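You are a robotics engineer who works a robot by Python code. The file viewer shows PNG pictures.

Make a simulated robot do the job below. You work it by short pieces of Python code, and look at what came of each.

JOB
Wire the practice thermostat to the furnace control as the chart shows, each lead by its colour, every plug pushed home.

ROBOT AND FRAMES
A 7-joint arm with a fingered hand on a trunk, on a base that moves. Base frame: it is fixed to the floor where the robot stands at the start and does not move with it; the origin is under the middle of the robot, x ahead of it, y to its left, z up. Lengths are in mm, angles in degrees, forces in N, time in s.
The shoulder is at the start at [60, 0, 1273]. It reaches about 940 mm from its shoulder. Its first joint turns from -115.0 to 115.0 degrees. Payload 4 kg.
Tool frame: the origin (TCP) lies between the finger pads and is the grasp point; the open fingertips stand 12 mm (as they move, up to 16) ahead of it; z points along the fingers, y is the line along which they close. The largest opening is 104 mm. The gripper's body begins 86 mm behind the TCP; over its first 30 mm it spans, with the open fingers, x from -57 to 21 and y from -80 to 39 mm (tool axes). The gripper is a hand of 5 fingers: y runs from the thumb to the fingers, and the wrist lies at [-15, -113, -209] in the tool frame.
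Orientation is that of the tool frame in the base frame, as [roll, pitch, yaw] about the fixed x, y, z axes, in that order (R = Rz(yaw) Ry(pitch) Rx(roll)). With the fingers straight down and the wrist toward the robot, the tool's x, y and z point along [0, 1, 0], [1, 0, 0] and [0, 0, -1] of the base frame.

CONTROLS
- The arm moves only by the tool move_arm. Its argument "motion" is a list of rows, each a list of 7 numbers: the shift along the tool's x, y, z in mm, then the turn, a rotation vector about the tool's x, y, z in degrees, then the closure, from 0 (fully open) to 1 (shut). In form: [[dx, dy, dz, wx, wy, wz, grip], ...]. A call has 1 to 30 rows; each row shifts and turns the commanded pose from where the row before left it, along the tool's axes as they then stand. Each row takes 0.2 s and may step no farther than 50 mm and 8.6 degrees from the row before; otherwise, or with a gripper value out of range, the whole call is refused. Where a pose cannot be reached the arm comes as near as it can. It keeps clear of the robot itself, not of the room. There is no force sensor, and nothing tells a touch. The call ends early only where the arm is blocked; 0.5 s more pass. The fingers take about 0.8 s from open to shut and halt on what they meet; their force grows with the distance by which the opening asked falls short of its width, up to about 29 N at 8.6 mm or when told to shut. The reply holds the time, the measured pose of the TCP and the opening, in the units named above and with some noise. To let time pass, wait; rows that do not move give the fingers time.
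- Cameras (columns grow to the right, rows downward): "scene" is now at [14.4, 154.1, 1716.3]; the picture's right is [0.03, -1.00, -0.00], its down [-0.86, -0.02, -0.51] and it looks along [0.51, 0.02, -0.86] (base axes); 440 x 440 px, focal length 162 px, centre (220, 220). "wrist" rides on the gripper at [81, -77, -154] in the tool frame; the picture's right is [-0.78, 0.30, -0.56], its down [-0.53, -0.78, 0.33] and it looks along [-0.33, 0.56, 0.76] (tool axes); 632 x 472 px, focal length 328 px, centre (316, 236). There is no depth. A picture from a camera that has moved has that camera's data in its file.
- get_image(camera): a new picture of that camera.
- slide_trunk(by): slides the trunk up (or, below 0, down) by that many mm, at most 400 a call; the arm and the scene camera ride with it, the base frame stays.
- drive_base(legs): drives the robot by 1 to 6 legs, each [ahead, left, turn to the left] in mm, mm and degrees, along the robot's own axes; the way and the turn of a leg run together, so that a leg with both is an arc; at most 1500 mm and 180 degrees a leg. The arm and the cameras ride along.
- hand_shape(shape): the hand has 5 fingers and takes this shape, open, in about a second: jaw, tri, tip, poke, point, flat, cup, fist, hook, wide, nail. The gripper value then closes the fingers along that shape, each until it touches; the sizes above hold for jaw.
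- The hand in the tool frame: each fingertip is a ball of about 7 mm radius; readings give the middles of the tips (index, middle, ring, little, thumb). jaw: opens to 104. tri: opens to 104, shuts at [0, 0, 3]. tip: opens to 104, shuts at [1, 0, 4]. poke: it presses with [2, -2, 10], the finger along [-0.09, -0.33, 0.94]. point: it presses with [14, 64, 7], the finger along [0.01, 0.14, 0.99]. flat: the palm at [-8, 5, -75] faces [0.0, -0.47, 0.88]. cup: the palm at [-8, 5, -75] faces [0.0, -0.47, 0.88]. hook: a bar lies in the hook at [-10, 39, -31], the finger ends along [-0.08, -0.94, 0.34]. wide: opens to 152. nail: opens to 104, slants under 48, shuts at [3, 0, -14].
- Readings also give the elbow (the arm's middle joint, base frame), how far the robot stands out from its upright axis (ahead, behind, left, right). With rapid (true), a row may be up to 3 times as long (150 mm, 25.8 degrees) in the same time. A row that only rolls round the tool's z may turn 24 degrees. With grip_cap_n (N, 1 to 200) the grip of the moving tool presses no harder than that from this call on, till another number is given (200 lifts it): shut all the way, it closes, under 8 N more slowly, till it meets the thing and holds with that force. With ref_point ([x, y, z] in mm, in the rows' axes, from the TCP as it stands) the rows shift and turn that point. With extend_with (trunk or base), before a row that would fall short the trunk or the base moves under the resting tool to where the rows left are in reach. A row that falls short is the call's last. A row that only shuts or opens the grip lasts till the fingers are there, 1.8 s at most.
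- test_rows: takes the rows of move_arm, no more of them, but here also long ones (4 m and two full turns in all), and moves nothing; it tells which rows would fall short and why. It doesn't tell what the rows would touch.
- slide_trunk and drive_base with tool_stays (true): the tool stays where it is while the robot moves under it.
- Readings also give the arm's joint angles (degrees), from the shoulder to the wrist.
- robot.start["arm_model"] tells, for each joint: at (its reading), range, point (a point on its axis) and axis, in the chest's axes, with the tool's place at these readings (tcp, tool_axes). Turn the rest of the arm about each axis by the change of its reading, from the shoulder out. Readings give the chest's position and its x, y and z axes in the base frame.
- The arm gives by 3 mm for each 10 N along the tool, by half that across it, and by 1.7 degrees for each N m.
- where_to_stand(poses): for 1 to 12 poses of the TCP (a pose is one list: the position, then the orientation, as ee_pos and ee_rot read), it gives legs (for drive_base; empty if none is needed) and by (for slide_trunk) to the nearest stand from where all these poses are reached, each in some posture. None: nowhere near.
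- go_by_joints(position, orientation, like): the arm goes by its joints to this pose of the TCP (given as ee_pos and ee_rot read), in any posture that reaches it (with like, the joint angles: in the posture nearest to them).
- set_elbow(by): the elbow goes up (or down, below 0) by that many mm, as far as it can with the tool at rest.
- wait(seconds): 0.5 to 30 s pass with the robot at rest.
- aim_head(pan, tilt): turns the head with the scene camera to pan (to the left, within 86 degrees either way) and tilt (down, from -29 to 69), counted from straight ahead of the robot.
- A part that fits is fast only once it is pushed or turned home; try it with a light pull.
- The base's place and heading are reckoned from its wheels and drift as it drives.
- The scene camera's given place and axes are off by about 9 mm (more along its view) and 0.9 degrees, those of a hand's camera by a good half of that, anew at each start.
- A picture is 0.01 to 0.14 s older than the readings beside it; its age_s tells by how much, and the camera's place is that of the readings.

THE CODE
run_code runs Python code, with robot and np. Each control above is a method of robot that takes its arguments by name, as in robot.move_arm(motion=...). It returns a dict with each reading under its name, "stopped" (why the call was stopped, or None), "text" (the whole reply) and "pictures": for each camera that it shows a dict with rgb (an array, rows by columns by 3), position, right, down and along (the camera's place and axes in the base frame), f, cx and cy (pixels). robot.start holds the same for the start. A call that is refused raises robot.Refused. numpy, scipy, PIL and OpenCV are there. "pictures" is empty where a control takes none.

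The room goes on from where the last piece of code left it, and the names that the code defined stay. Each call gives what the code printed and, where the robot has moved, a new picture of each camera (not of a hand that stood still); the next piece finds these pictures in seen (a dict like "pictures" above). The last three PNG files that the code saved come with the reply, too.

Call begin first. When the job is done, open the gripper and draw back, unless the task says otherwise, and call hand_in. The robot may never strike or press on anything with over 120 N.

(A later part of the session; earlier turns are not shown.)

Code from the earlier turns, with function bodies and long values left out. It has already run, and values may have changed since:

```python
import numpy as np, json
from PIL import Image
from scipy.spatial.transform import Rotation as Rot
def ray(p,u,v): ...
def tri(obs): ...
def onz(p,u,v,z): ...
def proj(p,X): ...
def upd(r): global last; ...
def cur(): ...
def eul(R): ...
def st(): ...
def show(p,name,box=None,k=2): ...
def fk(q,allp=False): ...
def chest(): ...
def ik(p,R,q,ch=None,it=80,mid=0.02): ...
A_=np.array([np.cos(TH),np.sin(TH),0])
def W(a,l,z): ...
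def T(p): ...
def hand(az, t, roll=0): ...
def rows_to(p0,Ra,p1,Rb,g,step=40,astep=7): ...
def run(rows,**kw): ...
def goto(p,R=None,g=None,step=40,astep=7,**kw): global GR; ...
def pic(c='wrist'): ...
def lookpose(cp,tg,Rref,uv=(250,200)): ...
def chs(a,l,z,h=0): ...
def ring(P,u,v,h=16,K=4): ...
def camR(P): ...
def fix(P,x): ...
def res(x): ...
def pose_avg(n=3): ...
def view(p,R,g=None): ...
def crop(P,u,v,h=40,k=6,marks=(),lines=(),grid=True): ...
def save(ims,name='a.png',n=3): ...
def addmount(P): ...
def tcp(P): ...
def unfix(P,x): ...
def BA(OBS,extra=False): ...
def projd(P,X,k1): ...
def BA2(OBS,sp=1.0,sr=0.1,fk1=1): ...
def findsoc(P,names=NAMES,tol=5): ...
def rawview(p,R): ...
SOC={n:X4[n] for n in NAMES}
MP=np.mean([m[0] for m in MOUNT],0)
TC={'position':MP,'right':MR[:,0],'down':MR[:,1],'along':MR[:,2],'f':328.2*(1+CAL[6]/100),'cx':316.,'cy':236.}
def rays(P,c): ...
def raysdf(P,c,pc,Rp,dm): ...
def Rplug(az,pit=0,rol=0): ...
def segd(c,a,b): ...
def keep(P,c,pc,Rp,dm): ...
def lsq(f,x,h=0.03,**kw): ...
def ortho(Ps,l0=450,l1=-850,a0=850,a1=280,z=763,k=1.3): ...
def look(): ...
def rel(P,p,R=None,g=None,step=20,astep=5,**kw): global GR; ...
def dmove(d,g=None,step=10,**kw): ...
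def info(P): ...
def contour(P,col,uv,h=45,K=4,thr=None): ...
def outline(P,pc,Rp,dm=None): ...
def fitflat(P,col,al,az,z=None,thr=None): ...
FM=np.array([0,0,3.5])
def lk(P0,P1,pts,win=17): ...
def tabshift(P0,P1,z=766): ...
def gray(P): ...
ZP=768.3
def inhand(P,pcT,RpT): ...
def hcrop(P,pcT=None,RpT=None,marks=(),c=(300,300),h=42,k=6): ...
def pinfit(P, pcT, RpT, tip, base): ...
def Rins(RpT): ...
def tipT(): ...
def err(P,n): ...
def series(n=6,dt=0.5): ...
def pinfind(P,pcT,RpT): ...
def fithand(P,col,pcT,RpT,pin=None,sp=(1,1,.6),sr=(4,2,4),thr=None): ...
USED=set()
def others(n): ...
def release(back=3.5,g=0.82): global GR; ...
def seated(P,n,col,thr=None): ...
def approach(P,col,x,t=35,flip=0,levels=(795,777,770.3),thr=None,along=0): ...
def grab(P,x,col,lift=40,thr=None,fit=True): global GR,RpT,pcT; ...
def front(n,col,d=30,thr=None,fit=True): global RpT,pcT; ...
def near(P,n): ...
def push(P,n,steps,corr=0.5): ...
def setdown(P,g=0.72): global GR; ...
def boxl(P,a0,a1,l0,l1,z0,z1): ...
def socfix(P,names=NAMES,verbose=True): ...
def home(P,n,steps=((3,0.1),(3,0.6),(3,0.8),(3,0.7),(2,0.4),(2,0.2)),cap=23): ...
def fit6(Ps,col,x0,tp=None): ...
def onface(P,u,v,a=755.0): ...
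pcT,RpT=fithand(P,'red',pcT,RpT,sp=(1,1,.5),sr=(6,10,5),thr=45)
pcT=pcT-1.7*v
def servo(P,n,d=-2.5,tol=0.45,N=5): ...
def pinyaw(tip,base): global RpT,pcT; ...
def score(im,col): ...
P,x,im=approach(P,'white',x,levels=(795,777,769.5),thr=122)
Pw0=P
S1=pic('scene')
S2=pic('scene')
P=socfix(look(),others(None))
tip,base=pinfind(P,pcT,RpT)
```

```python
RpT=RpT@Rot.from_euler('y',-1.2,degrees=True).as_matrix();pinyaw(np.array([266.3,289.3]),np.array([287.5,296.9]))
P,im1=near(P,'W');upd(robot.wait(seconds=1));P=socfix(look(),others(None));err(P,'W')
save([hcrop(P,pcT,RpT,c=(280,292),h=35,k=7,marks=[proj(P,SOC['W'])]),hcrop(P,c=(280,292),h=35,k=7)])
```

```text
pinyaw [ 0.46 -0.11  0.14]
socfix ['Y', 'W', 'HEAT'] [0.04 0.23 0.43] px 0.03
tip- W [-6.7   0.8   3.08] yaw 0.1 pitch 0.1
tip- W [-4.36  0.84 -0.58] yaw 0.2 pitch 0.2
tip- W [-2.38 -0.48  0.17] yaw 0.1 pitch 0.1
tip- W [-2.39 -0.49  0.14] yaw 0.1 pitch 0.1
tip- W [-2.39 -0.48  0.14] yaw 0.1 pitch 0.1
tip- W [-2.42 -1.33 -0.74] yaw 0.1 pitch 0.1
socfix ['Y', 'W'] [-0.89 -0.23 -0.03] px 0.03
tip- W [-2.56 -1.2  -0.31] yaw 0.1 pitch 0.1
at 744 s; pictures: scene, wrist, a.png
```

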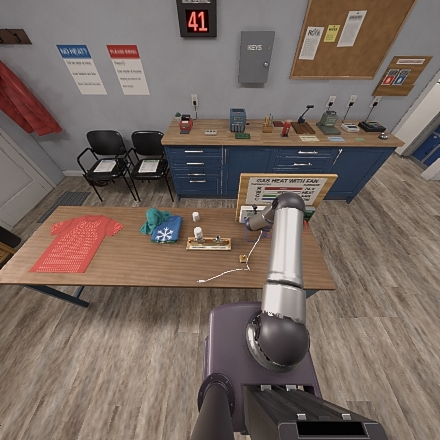

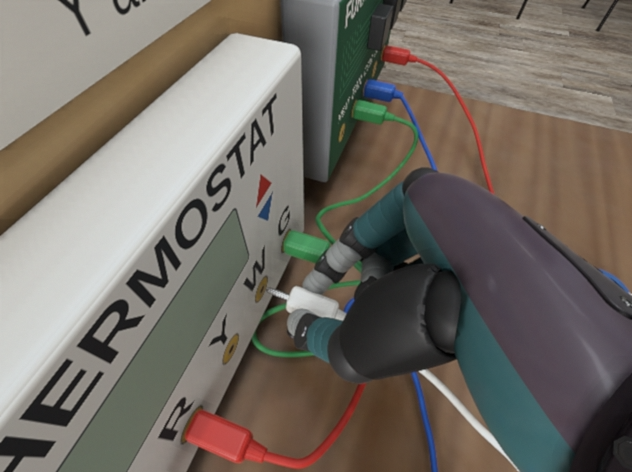

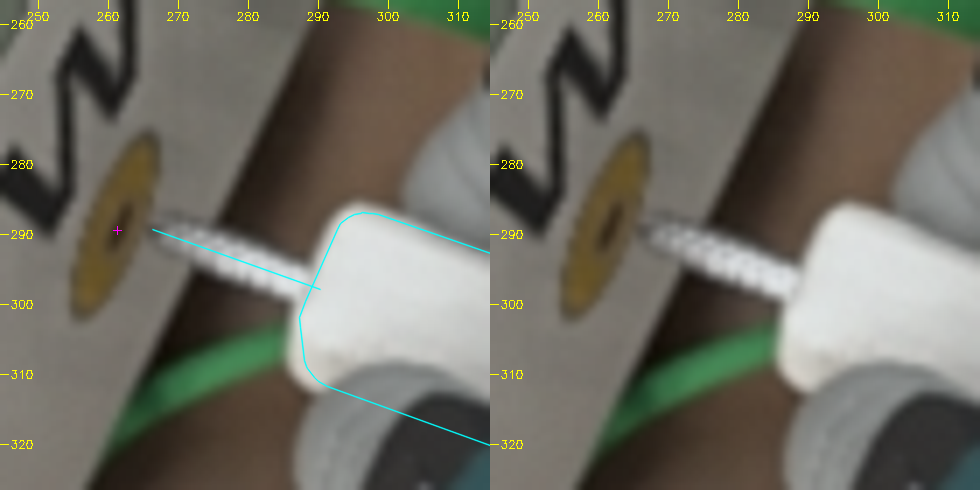

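```python
P=servo(P,'W',d=-1.2,tol=0.6,N=6);ims=[hcrop(P,pcT,RpT,c=(280,292),h=35,k=6,marks=[proj(P,SOC['W'])])]
for d in (2.5,2.5):
    P,_=push(P,'W',[d],corr=0.5);ims.append(hcrop(P,pcT,RpT,c=(280,292),h=35,k=6,marks=[proj(P,SOC['W'])]))
save(ims)
```

```text
tip- W [-2.56 -1.2  -0.31] yaw 0.1 pitch 0.1
tip- W [-0.48 -0.03 -0.78] yaw 0.1 pitch 0.2
tip- W [-1.57  0.18 -0.54] yaw 0.1 pitch 0.2
tip- W [ 0.12  0.58 -0.01] yaw 0.2 pitch 0.2
tip- W [ 2.05 -0.42  0.48] yaw 0.1 pitch 0.1
at 749 s; pictures: scene, wrist, a.png
```

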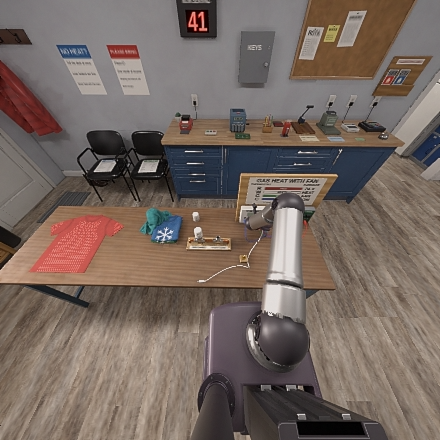

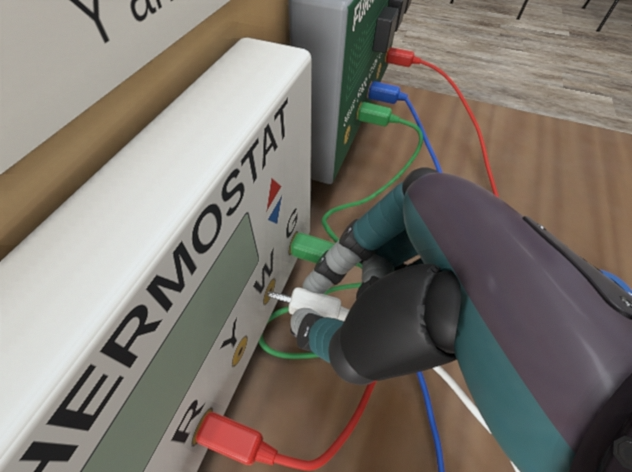

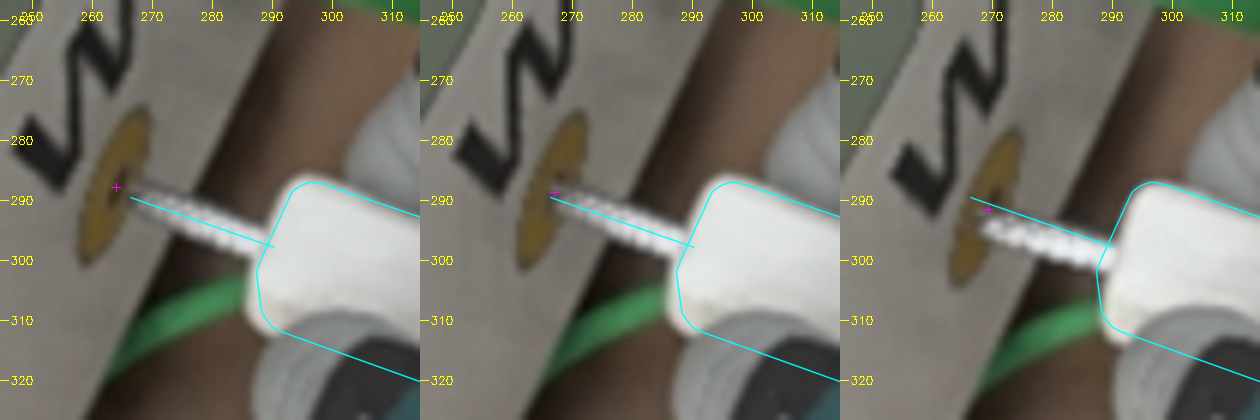

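```python
dmove((-7,0,0),step=3);upd(robot.wait(seconds=2))
tp=proj(TC,tipT());bs=proj(TC,pcT+RpT[:,0]*15)
RpT=RpT@Rot.from_euler('y',-3,degrees=True).as_matrix();v=tipT()-MP;v/=np.linalg.norm(v);pcT=pcT-0.6*v;pinyaw(tp,bs)
P=socfix(look(),others(None));err(P,'W')
Ri=Rins(RpT);rel(P,SOC['W']-4*A_-Ri@tipT(),Ri,step=4,astep=2);P=socfix(look(),others(None));P=servo(P,'W',d=-1.8,tol=0.6,N=6)
save([hcrop(P,pcT,RpT,c=(280,292),h=35,k=7,marks=[proj(P,SOC['W'])]),hcrop(P,c=(280,292),h=35,k=7)])
```

```text
pinyaw [ 0.02  1.11 -0.35]
socfix ['Y', 'W', 'HEAT'] [0.2  0.14 0.08] px 0.04
tip- W [-5.05  1.34  2.23] yaw 1.2 pitch 3.2
socfix ['Y', 'W'] [ 0.64 -0.01  0.05] px 0.04
tip- W [-3.14 -0.2   0.02] yaw -0.1 pitch 0.0
tip- W [-2.2   1.16 -0.69] yaw -0.1 pitch 0.0
tip- W [-1.2  -0.75  0.36] yaw -0.2 pitch 0.0
tip- W [-2.27 -0.46 -0.58] yaw -0.1 pitch 0.0
tip- W [-2.23 -1.38  0.31] yaw -0.2 pitch -0.0
tip- W [-1.55  0.4   1.53] yaw -0.1 pitch 0.1
tip- W [-1.43 -0.56 -1.07] yaw -0.2 pitch 0.0
at 761 s; pictures: scene, wrist, a.png
```

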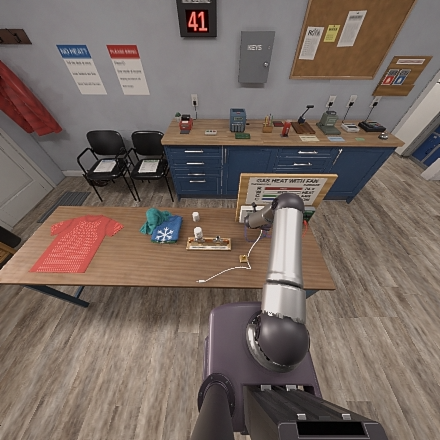

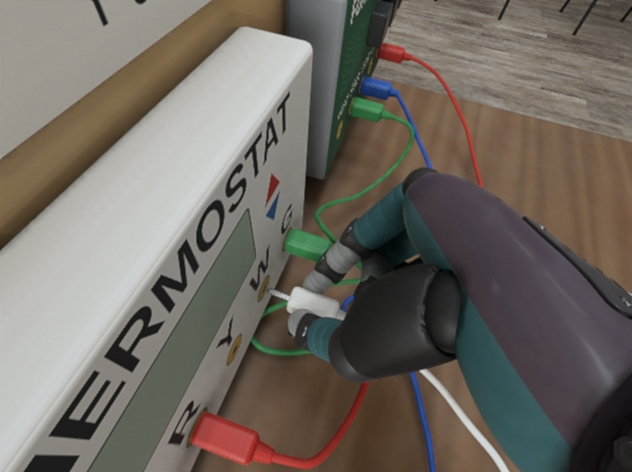

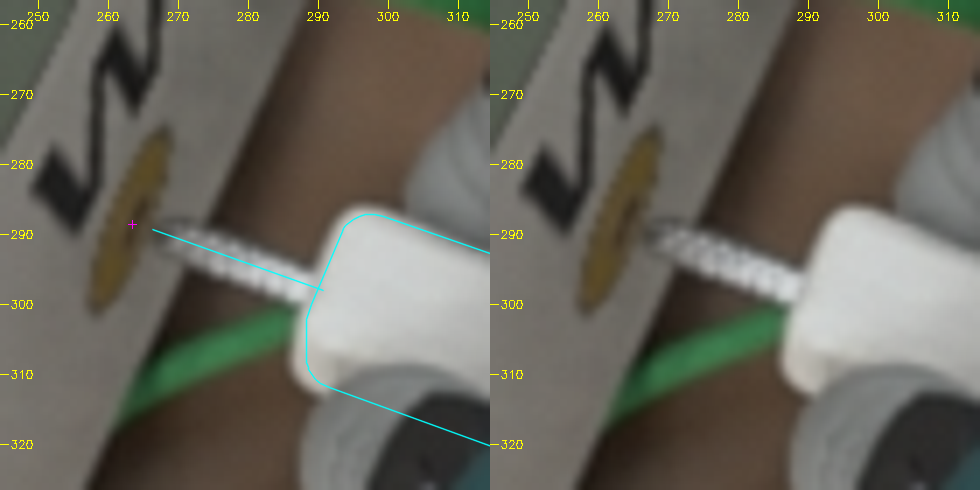

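```python
dmove((3,0.3,0.8),step=2);P=socfix(look(),others('W'),verbose=False);err(P,'W');ims=[hcrop(P,pcT,RpT,c=(280,292),h=35,k=6,marks=[proj(P,SOC['W'])])]
P,_=push(P,'W',[2],corr=0.3);ims.append(hcrop(P,pcT,RpT,c=(280,292),h=35,k=6,marks=[proj(P,SOC['W'])]))
save(ims)
```

```text
tip- W [0.67 1.04 0.8 ] yaw -0.1 pitch 0.1
tip- W [ 3.62  0.28 -0.17] yaw -0.1 pitch 0.0
at 765 s; pictures: scene, wrist, a.png
```

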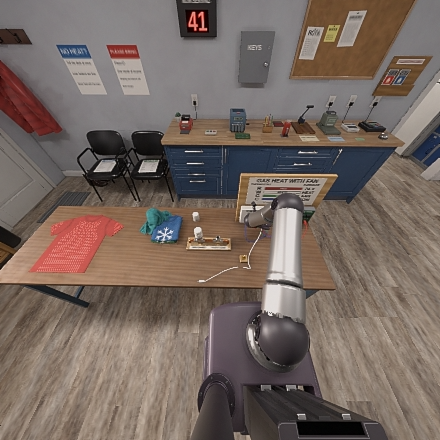

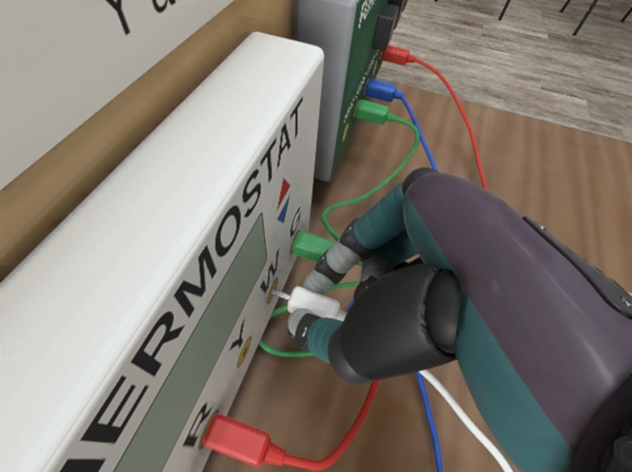

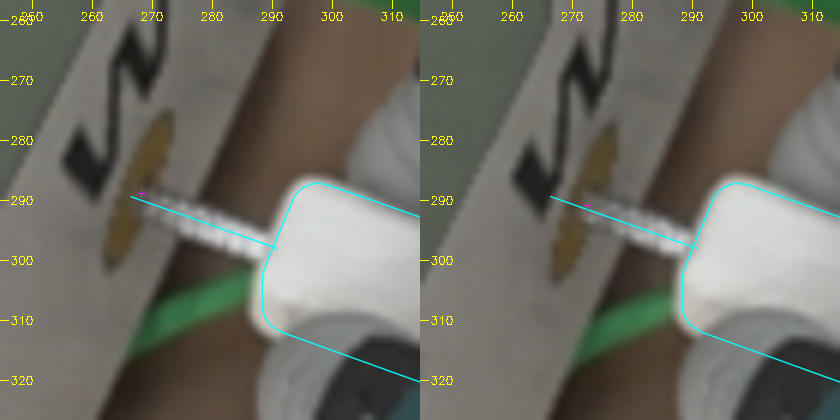

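```python
P,i0=push(P,'W',[2],corr=0.3)
P,ims=home(P,'W',steps=((3,0.1),(3,0.5),(3,0.6)));save(ims)
```

```text
tip- W [4.8  0.58 1.37] yaw -0.2 pitch 0.1
tip- W [ 7.42  0.43 -0.47] yaw -0.2 pitch 0.1
tip- W [ 8.58 -0.11 -1.03] yaw -0.2 pitch -0.0
tip- W [10.35 -0.18 -0.09] yaw -0.4 pitch -0.1
tip- W [11.69  0.04  0.59] yaw -0.4 pitch -0.1
at 772 s; pictures: scene, wrist, a.png
```

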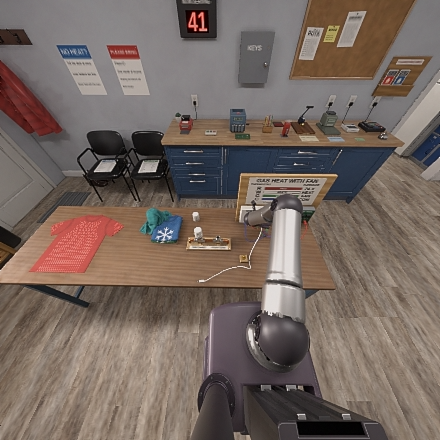

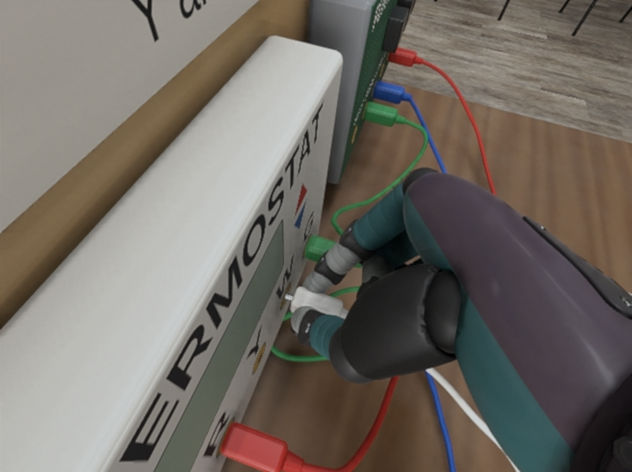

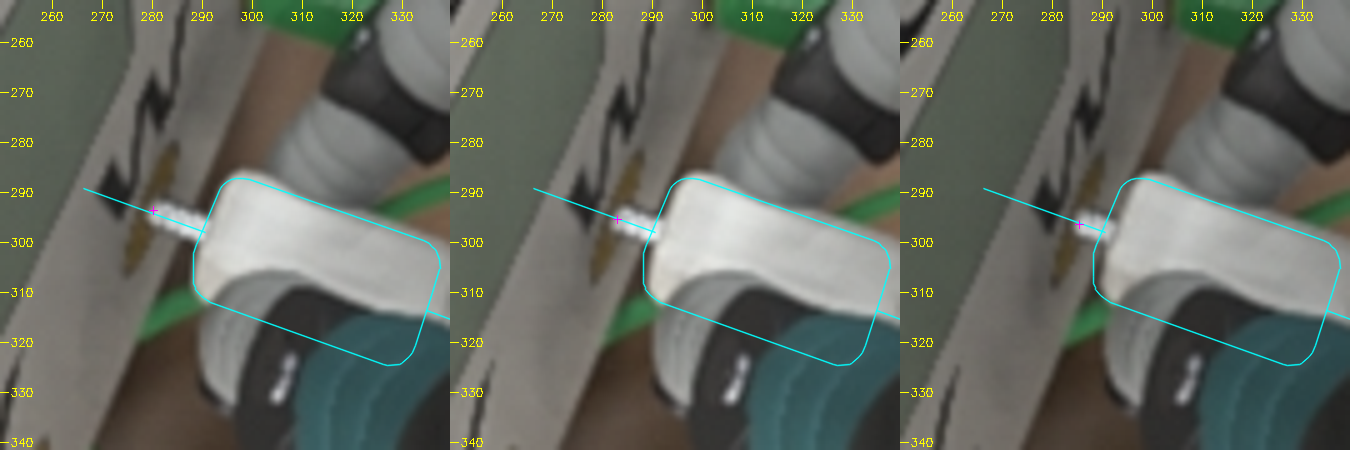

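```python
ims=[]
for d in [(2,0.5,-0.2),(2.5,0.4,0),(2,0.3,0)]:
    dmove(d,step=2);P=socfix(look(),others('W'),verbose=False);err(P,'W');ims.append(hcrop(P,pcT,RpT,c=(295,297),h=45,k=5,marks=[proj(P,SOC['W'])]))
save(ims)
```

```text
tip- W [15.4  -0.07 -0.58] yaw -0.3 pitch -0.1
tip- W [16.25  0.51  0.19] yaw -0.4 pitch -0.2
tip- W [16.63  0.41  0.1 ] yaw -0.4 pitch -0.2
at 775 s; pictures: scene, wrist, a.png
```

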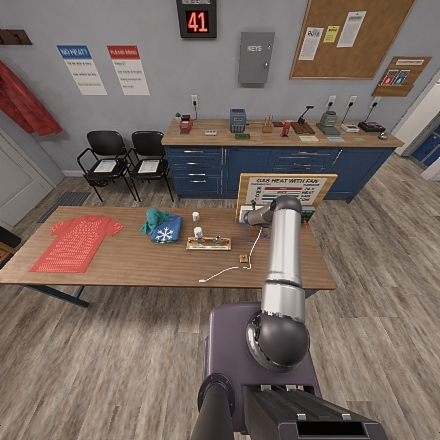

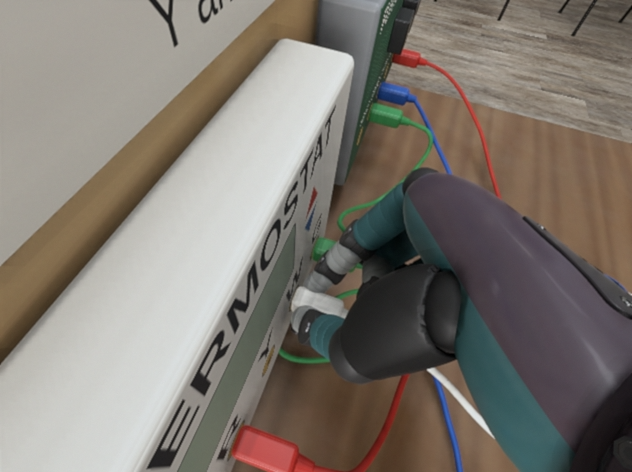

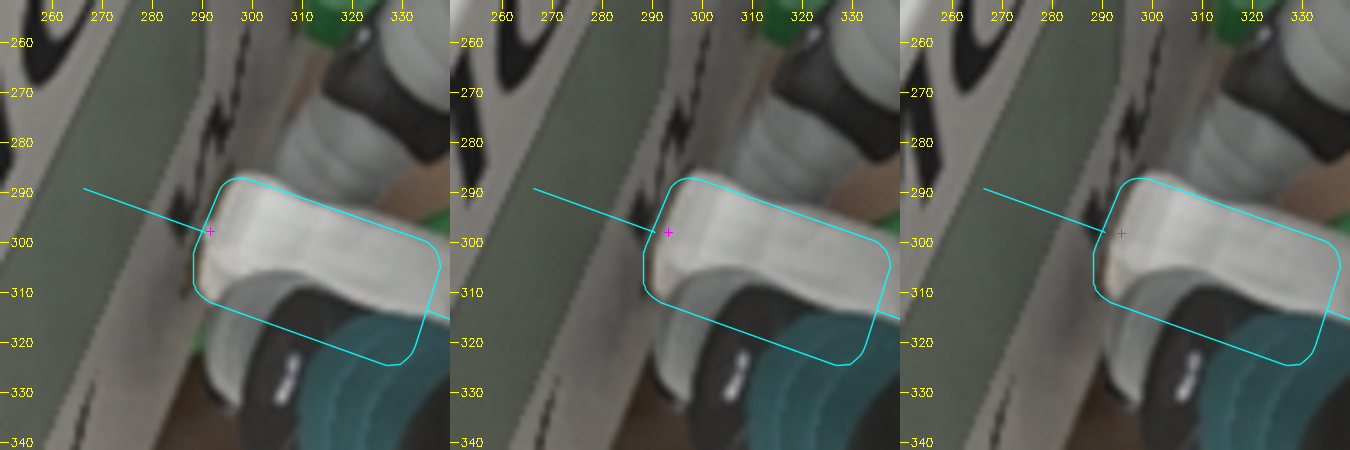

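```python
dmove((-3,-1.6,0),step=3)
Q=release(back=3.5,g=0.83);USED.add('W');P=socfix(look(),others('W'))
pc=SOC['W']-13.7*A_;save([crop(P,*proj(P,pc),h=42,k=6,lines=outline(P,pc,Rplug(0))),crop(P,*proj(P,pc),h=42,k=6)])
goto(W(620,-420,960),hand(30,20),g=0.72,step=25)
r=upd(robot.go_by_joints(position=W(450,-430,1050).tolist(),orientation=eul(hand(80,0,20)).tolist(),like=[20,35,0,110,0,20,-20]));M1=look()
goto(W(400,-200,1050));M2=look()
Image.fromarray(ortho([M1,M2],l0=100,k=1.3)).save('b.png')
```

```text
open 20.0 [[0.1, 16.1, 3.8], [1.7, -16.8, 2.7]]
socfix ['Y', 'HEAT'] [-0.24  0.1  -0.35] px 0.05
off by [ 3.67  1.08 -2.7 ] 0.10000000000000059
at 788 s; pictures: scene, wrist, a.png, b.png
```

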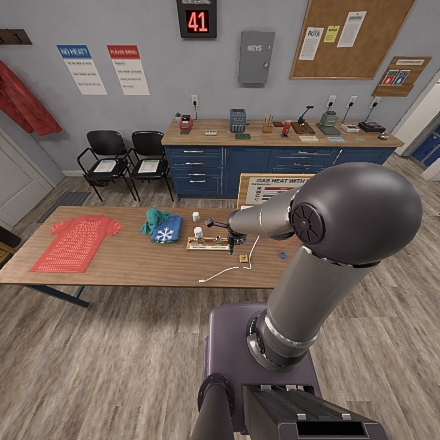

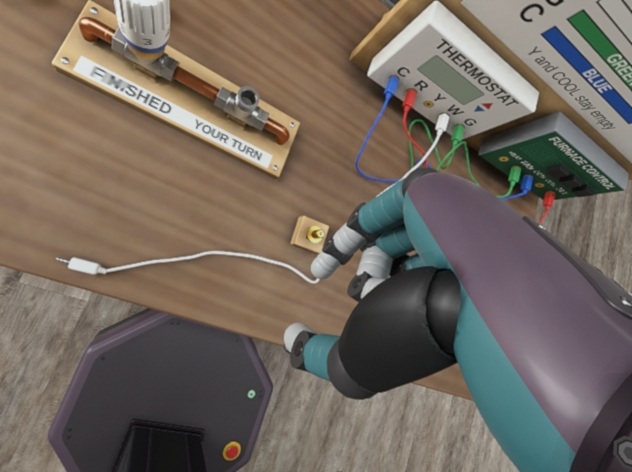

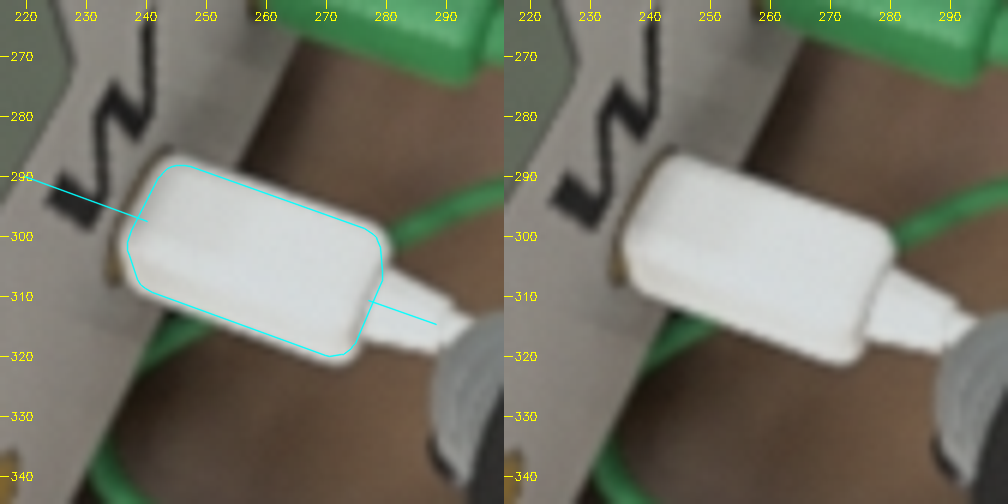

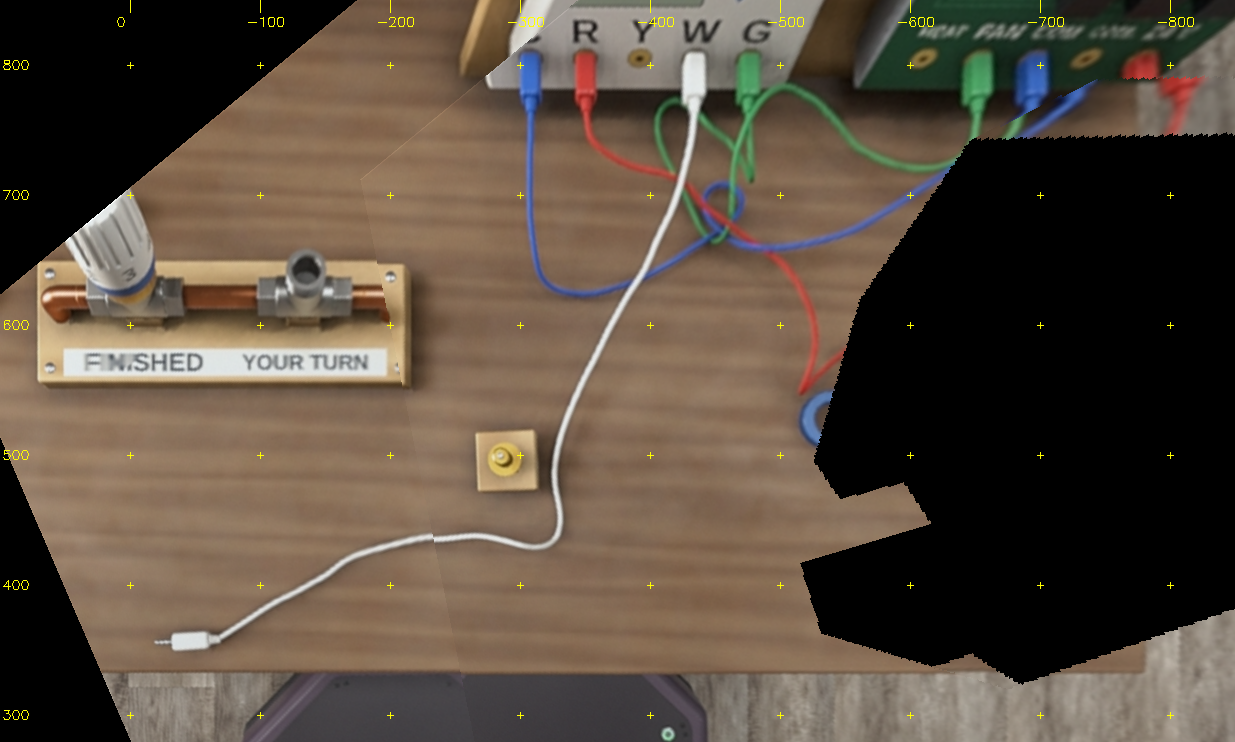

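```python
goto(W(380,-100,920),hand(89,35),step=25,astep=6);st()
goto(W(352,-75,835),step=20);P=look();info(P)
x,im0=fitflat(P,'white',(357,-46),89,thr=128)
P,x,im=approach(P,'white',x,levels=(795,777,769.8),thr=128)
save([im0,im,hcrop(P,h=40,k=5)])
```

```text
off by [-6.13  2.45  2.8 ] 0.14142134726243813
pos [383.3, 54.8, 922.8] rot [-180.0, -35.1, 111.5] w 31.0 q [-25.9, 52.9, -3.5, 142.2, -11.9, -64.5, 49.0] elbow [373.9, -33.4, 1425.7] t 789.8
off by [-0.02 -1.7  -2.6 ] 0.20989678799594216
tcp [351.98 -77.3  832.45] az 89.1 t 34.8 roll -0.1 w 31.0 ft [[0.4, 21.1, 3.6], [-0.6, -22.3, 3.3]] q [-30.0, 74.3, 0.1, 133.0, -4.2, -76.2, 46.6] elb [ 372. -131. 1306.]
fit white [358.   -47.37  93.43] n 75 mean 0.19 sd 0.58
fit white [358.12 -47.7   95.33] n 132 mean 0.09 sd 1.10
fit white [357.52 -47.39  95.43] n 111 mean -0.27 sd 0.78
to go [-0.57  1.12 -0.23]
fit white [358.39 -48.55  95.61] n 108 mean -0.27 sd 0.74
to go [ 0.71 -0.63  0.44]
tcp [357.86 -49.92 772.23] az 94.9 t 34.9 roll 0.0 w 31.0 ft [[0.4, 21.1, 3.6], [-0.6, -22.3, 3.3]] q [-31.4, 83.2, 0.1, 121.4, -7.8, -73.5, 44.8] elb [ 380. -117. 1253.]
at 797 s; pictures: scene, wrist, a.png
```

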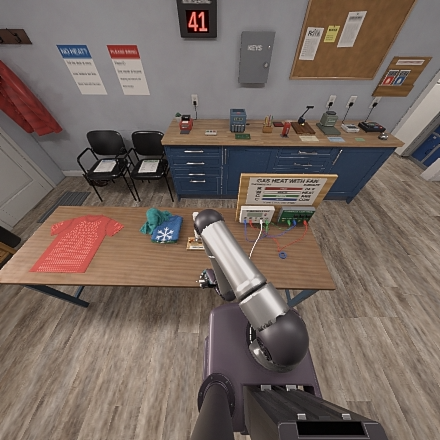

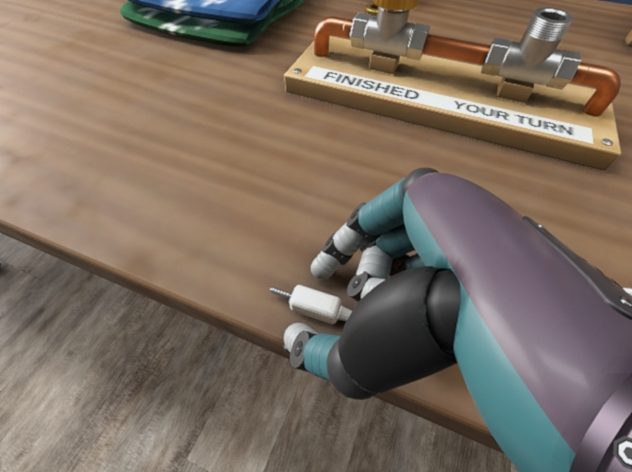

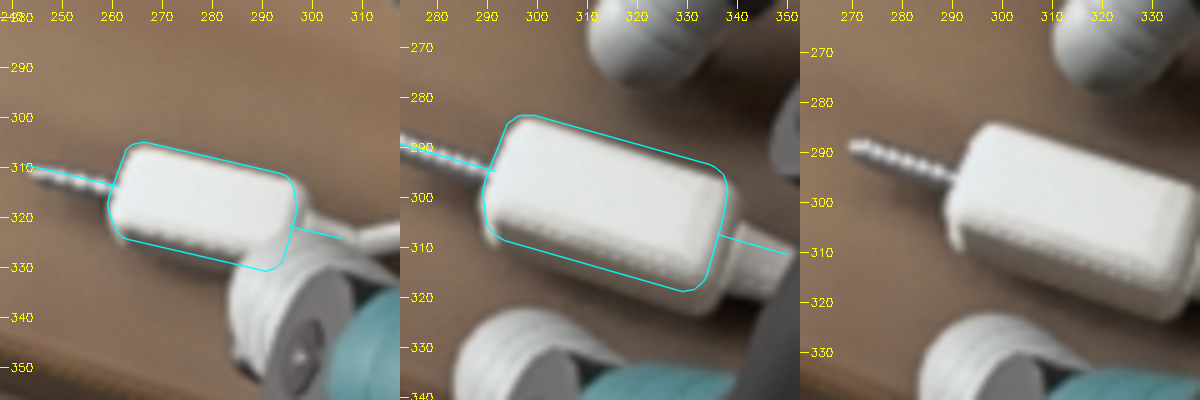

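```python
t_=T(onz(P,269.2,288.9,ZP));r_=T(onz(P,337.5,310,ZP));d=(t_-r_)/np.linalg.norm(t_-r_);c=t_-d*28;az=np.degrees(np.arctan2(d[1],d[0]));print(c,az,np.linalg.norm(t_-r_))
x=np.array([c[0],c[1],az]);Rg=hand(az,35);p,R=P['pose']
rel(P,W(c[0],c[1],769.9)-0.5*W(*d)-Rg@FM,Rg,step=3);P=look();info(P);print(T(P['pose'][0]+P['pose'][1]@FM))
P=grab(P,x,'white',fit=False)
tip,base=pinfind(P,pcT,RpT);print(tip,base);pinyaw(tip,base);Pw0=P
save([hcrop(P,pcT,RpT,h=45,k=6),hcrop(P,h=45,k=6)],'b.png')
```

```text
[357.59 -49.99 768.3 ] 94.3027246407907 40.95920176771237
tcp [357.97 -51.41 772.  ] az 94.5 t 35.3 roll 0.3 w 28.8 ft [[0.3, 21.1, 4.5], [-0.4, -20.7, 2.8]] q [-31.7, 82.8, -0.3, 122.3, -7.6, -74.5, 45.6] elb [ 380. -113. 1252.]
[357.82 -49.4  769.15]
plug in tool [-0.96 -0.28  3.86]
tcp [356.62 -50.35 811.13] az 94.7 t 35.2 roll 0.3 w 7.4 ft [[1.1, 9.9, 5.0], [0.6, -13.9, 3.5]] q [-31.3, 75.7, 0.0, 128.0, -7.8, -73.0, 45.4] elb [ 371. -119. 1294.]
[263.29 292.12] [286.81 298.12]
pinyaw [1.35 2.84 0.88]
at 804 s; pictures: scene, wrist, a.png, b.png
```

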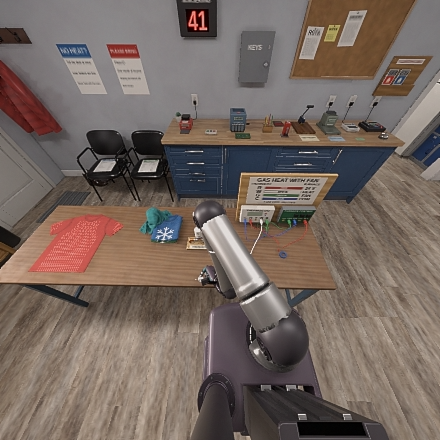

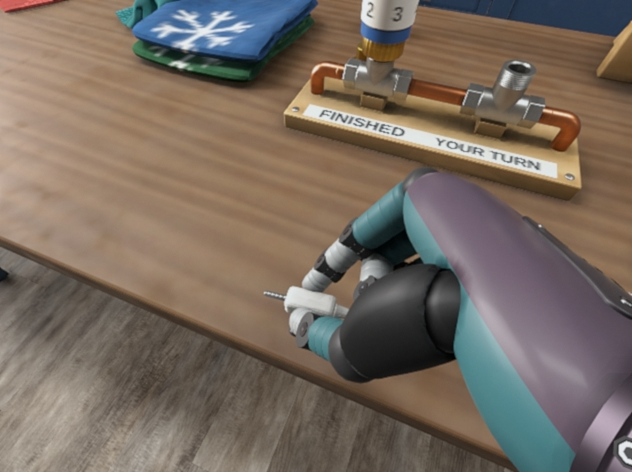

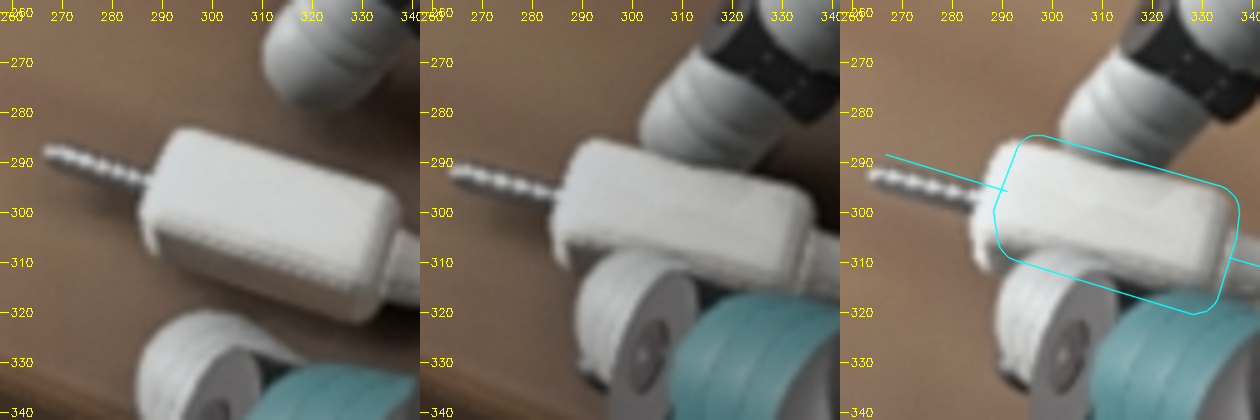

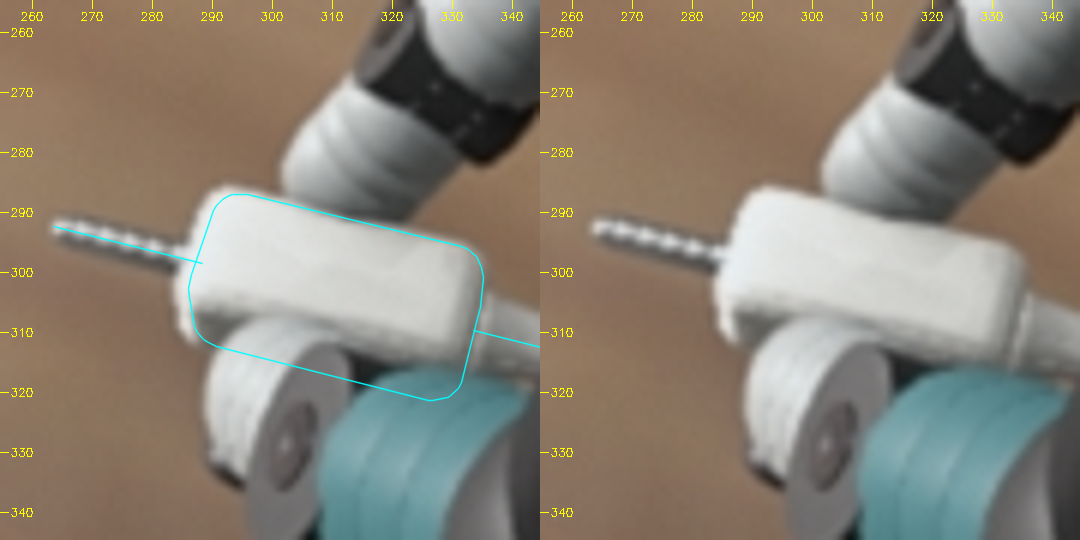

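```python
for a,l,z,az in [(380,-150,930,90),(420,-370,1020,70),(540,-430,1010,35)]:
    goto(W(a,l,z),hand(az,35),step=18,astep=5);st()
S1=pic('scene')
goto(W(650,-550,900),hand(0,35),step=15,astep=5);st()
P,im0=front('HEAT','white',fit=False);upd(robot.wait(seconds=1));P=socfix(look(),others(None))
tip,base=pinfind(P,pcT,RpT);print(tip,base)
save([hcrop(Pw0,h=45,k=6),hcrop(P,h=45,k=6),hcrop(P,pcT,RpT,h=45,k=6,marks=[tip,base])])
```

```text
pos [408.0, 3.3, 930.1] rot [-180.0, -35.2, 112.4] w 7.4 q [-19.6, 51.3, -14.3, 144.6, -29.3, -67.8, 52.8] elbow [396.0, -61.6, 1421.7] t 805.8
pos [530.3, -181.4, 1021.2] rot [-179.8, -34.8, 92.2] w 8.2 q [4.6, 33.4, -38.4, 139.5, -67.4, -60.1, 75.1] elbow [374.7, -183.6, 1505.7] t 810.0
pos [663.4, -190.1, 1009.4] rot [-179.8, -35.4, 57.3] w 8.2 q [-8.1, 39.2, -34.2, 128.4, -25.1, -36.5, 85.7] elbow [381.3, -130.5, 1484.7] t 812.1
pos [809.2, -259.8, 902.2] rot [179.7, -34.8, 22.6] w 7.4 q [-12.4, 71.8, -41.4, 94.5, 15.2, -9.8, 94.5] elbow [463.9, -53.7, 1321.6] t 815.5
off by [ 1.08 -2.3  -1.76] 0.25736852853301834
socfix ['HEAT', 'COOL'] [ 0.06  0.73 -0.66] px 0.03
tcp [ 693.8  -578.55  826.74] az -2.7 t 35.3 roll -0.2 w 7.4 ft [[1.7, 8.8, 4.1], [0.2, -14.2, 2.7]] q [-8.8, 87.3, -44.4, 75.9, 22.9, -3.2, 97.4] elb [ 429. -243. 1227.]
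tip- HEAT [-30.69  -1.72  -2.52] yaw -0.1 pitch -0.0
socfix ['HEAT', 'COOL'] [ 0.01  0.74 -0.64] px 0.04
[264.6  290.91] [285.12 297.45]
at 819 s; pictures: scene, wrist, a.png
```

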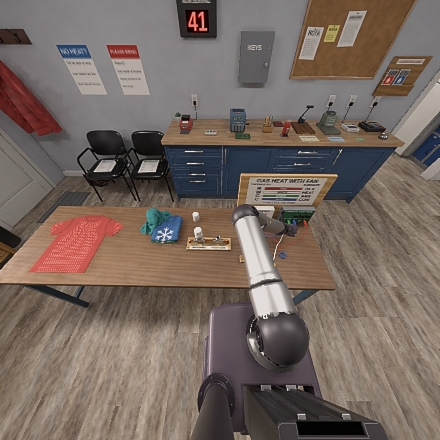

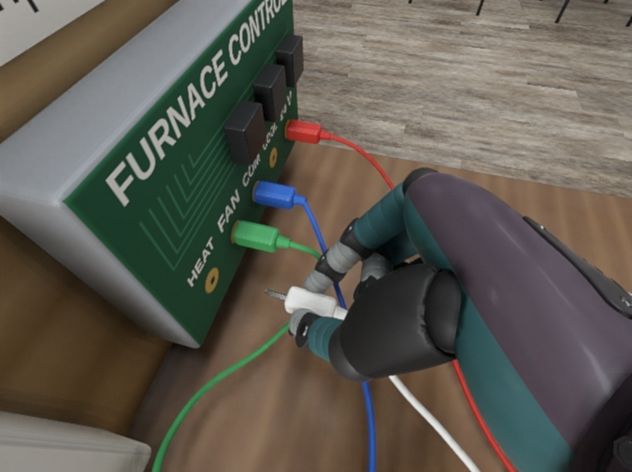

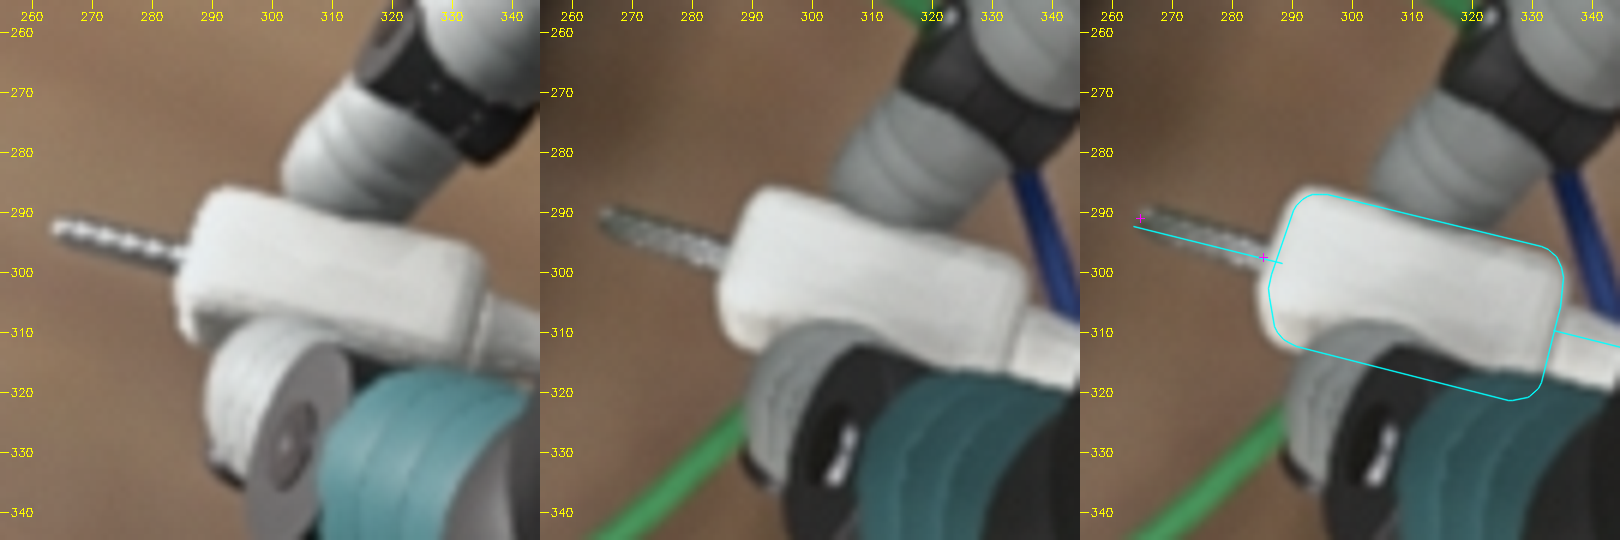

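```python
RpT=RpT@Rot.from_euler('y',-1.5,degrees=True).as_matrix();pinyaw(np.array([264.4,290.9]),base);print(pcT)
def servo(P,n,d=-2.5,tol=0.5,N=5):
    e=err(P,n)
    for i in range(N):
        w=np.array([d,0,0])-e
        if abs(w[0])<1.0 and np.hypot(w[1],w[2])<tol: break
        dmove(w*np.array([0.85,0.6,0.6]),step=5);P=socfix(look(),others(None),verbose=False);e=err(P,n)
    return P
Ri=Rins(RpT);rel(P,SOC['HEAT']-6*A_-Ri@tipT(),Ri,step=8);P=socfix(look(),others(None));P=servo(P,'HEAT',d=-2,tol=0.6)
save([hcrop(P,pcT,RpT,c=(280,292),h=35,k=7,marks=[proj(P,SOC['HEAT'])]),hcrop(P,c=(280,292),h=35,k=7)])
```

```text
pinyaw [ 0.7  -2.58 -0.36]
[-0.56 -2.31  4.14]
socfix ['HEAT', 'COOL'] [ 0.12  0.34 -0.64] px 0.23
tip- HEAT [-5.44 -0.16 -0.12] yaw -0.1 pitch 0.0
tip- HEAT [-2.56  0.06  0.1 ] yaw -0.0 pitch 0.1
at 822 s; pictures: scene, wrist, a.png
```

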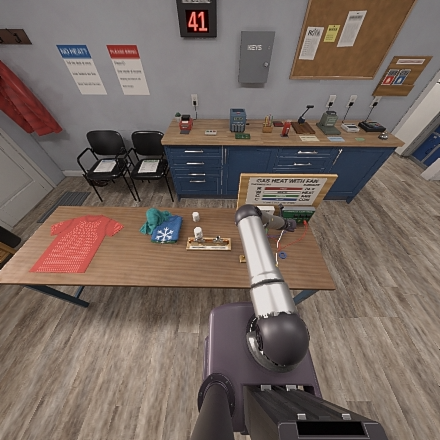

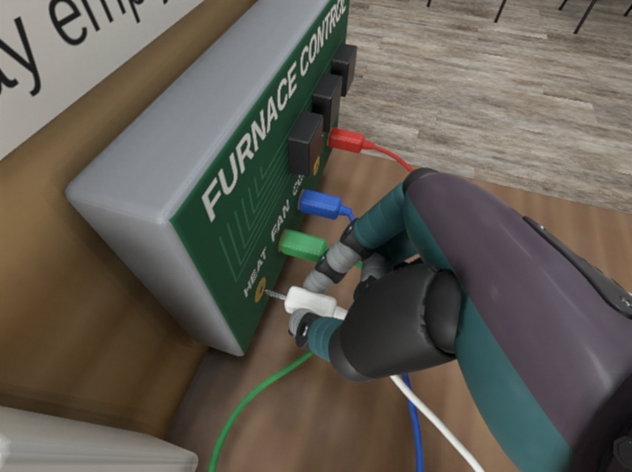

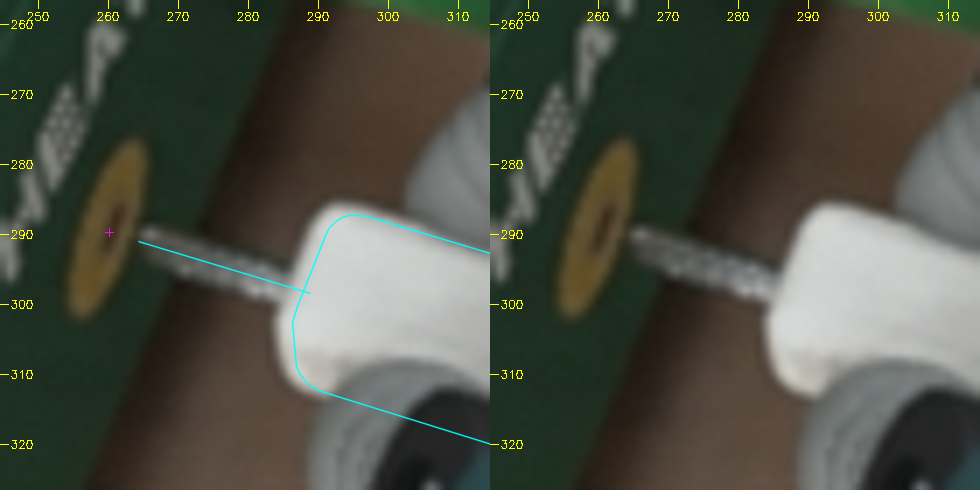

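```python
ims=[]
for d in (3,2.5):
    P,_=push(P,'HEAT',[d],corr=0.3);ims.append(hcrop(P,pcT,RpT,c=(280,292),h=35,k=7,marks=[proj(P,SOC['HEAT'])]))
save(ims)
```

```text
tip- HEAT [0.22 0.11 0.31] yaw -0.0 pitch 0.1
no sockets
tip- HEAT [ 2.45  1.27 -0.11] yaw -0.0 pitch 0.1
at 824 s; pictures: scene, wrist, a.png
```

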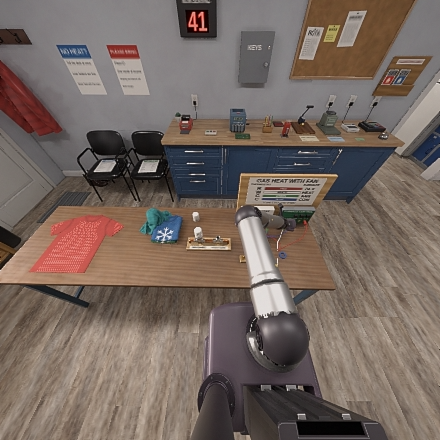

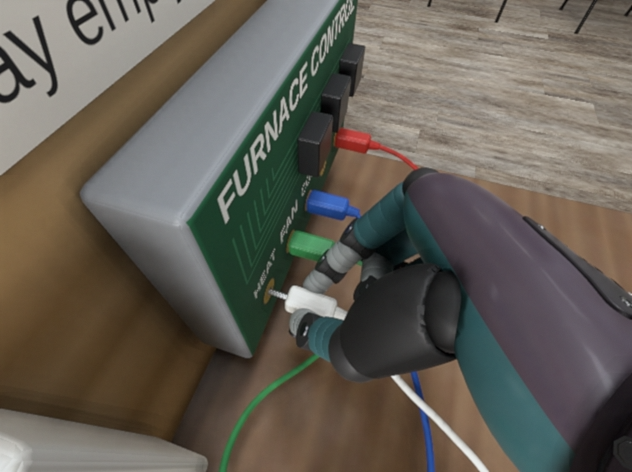

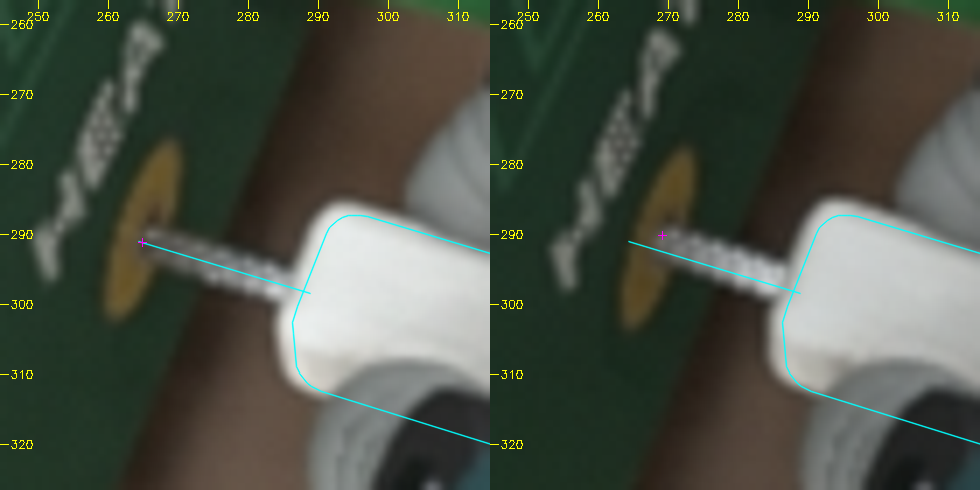

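```python
P,i0=push(P,'HEAT',[3],corr=0.4)
P,ims=home(P,'HEAT',steps=((3,0.1),(3,0.5),(3,0.6)));save(ims)
```

```text
no sockets
tip- HEAT [ 5.25  0.26 -0.96] yaw -0.1 pitch -0.0
no sockets
tip- HEAT [ 6.39 -0.73  0.37] yaw -0.1 pitch -0.1
no sockets
tip- HEAT [ 7.51 -0.39 -0.36] yaw -0.2 pitch -0.1
no sockets
tip- HEAT [ 9.02 -0.34  0.84] yaw -0.2 pitch -0.3
no sockets
tip- HEAT [10.2   0.55  0.26] yaw -0.3 pitch -0.4
at 831 s; pictures: scene, wrist, a.png
```

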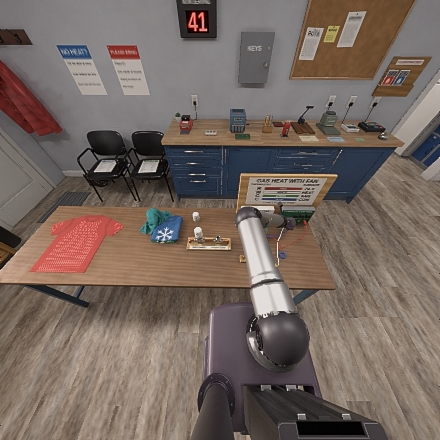

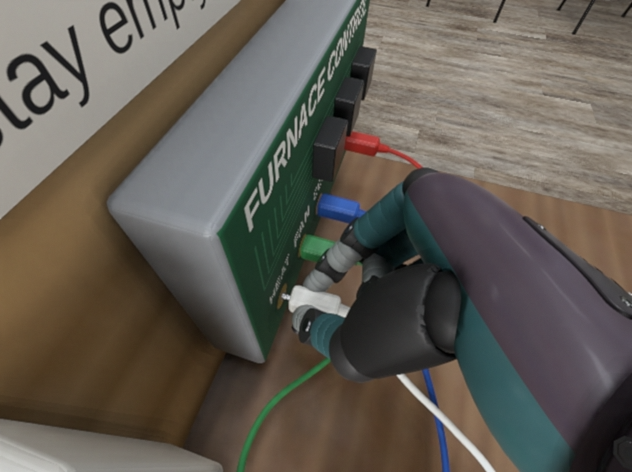

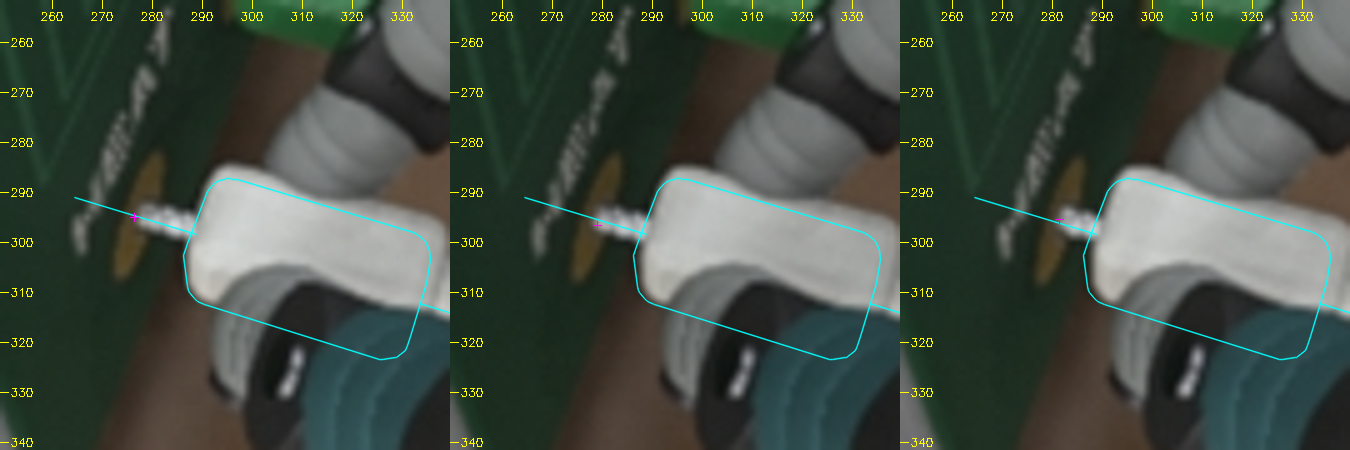

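```python
ims=[]
for d in [(2,1.0,-0.1),(2.5,0.5,0),(2,0.3,0)]:
    dmove(d,step=2);P=look();err(P,'HEAT');ims.append(hcrop(P,pcT,RpT,c=(295,297),h=45,k=5,marks=[proj(P,SOC['HEAT'])]))
save(ims)
```

```text
tip- HEAT [15.18  1.98  0.1 ] yaw -0.3 pitch -0.3
tip- HEAT [14.42  1.38  0.6 ] yaw -0.3 pitch -0.4
tip- HEAT [15.5   1.16  0.83] yaw -0.4 pitch -0.5
at 834 s; pictures: scene, wrist, a.png
```

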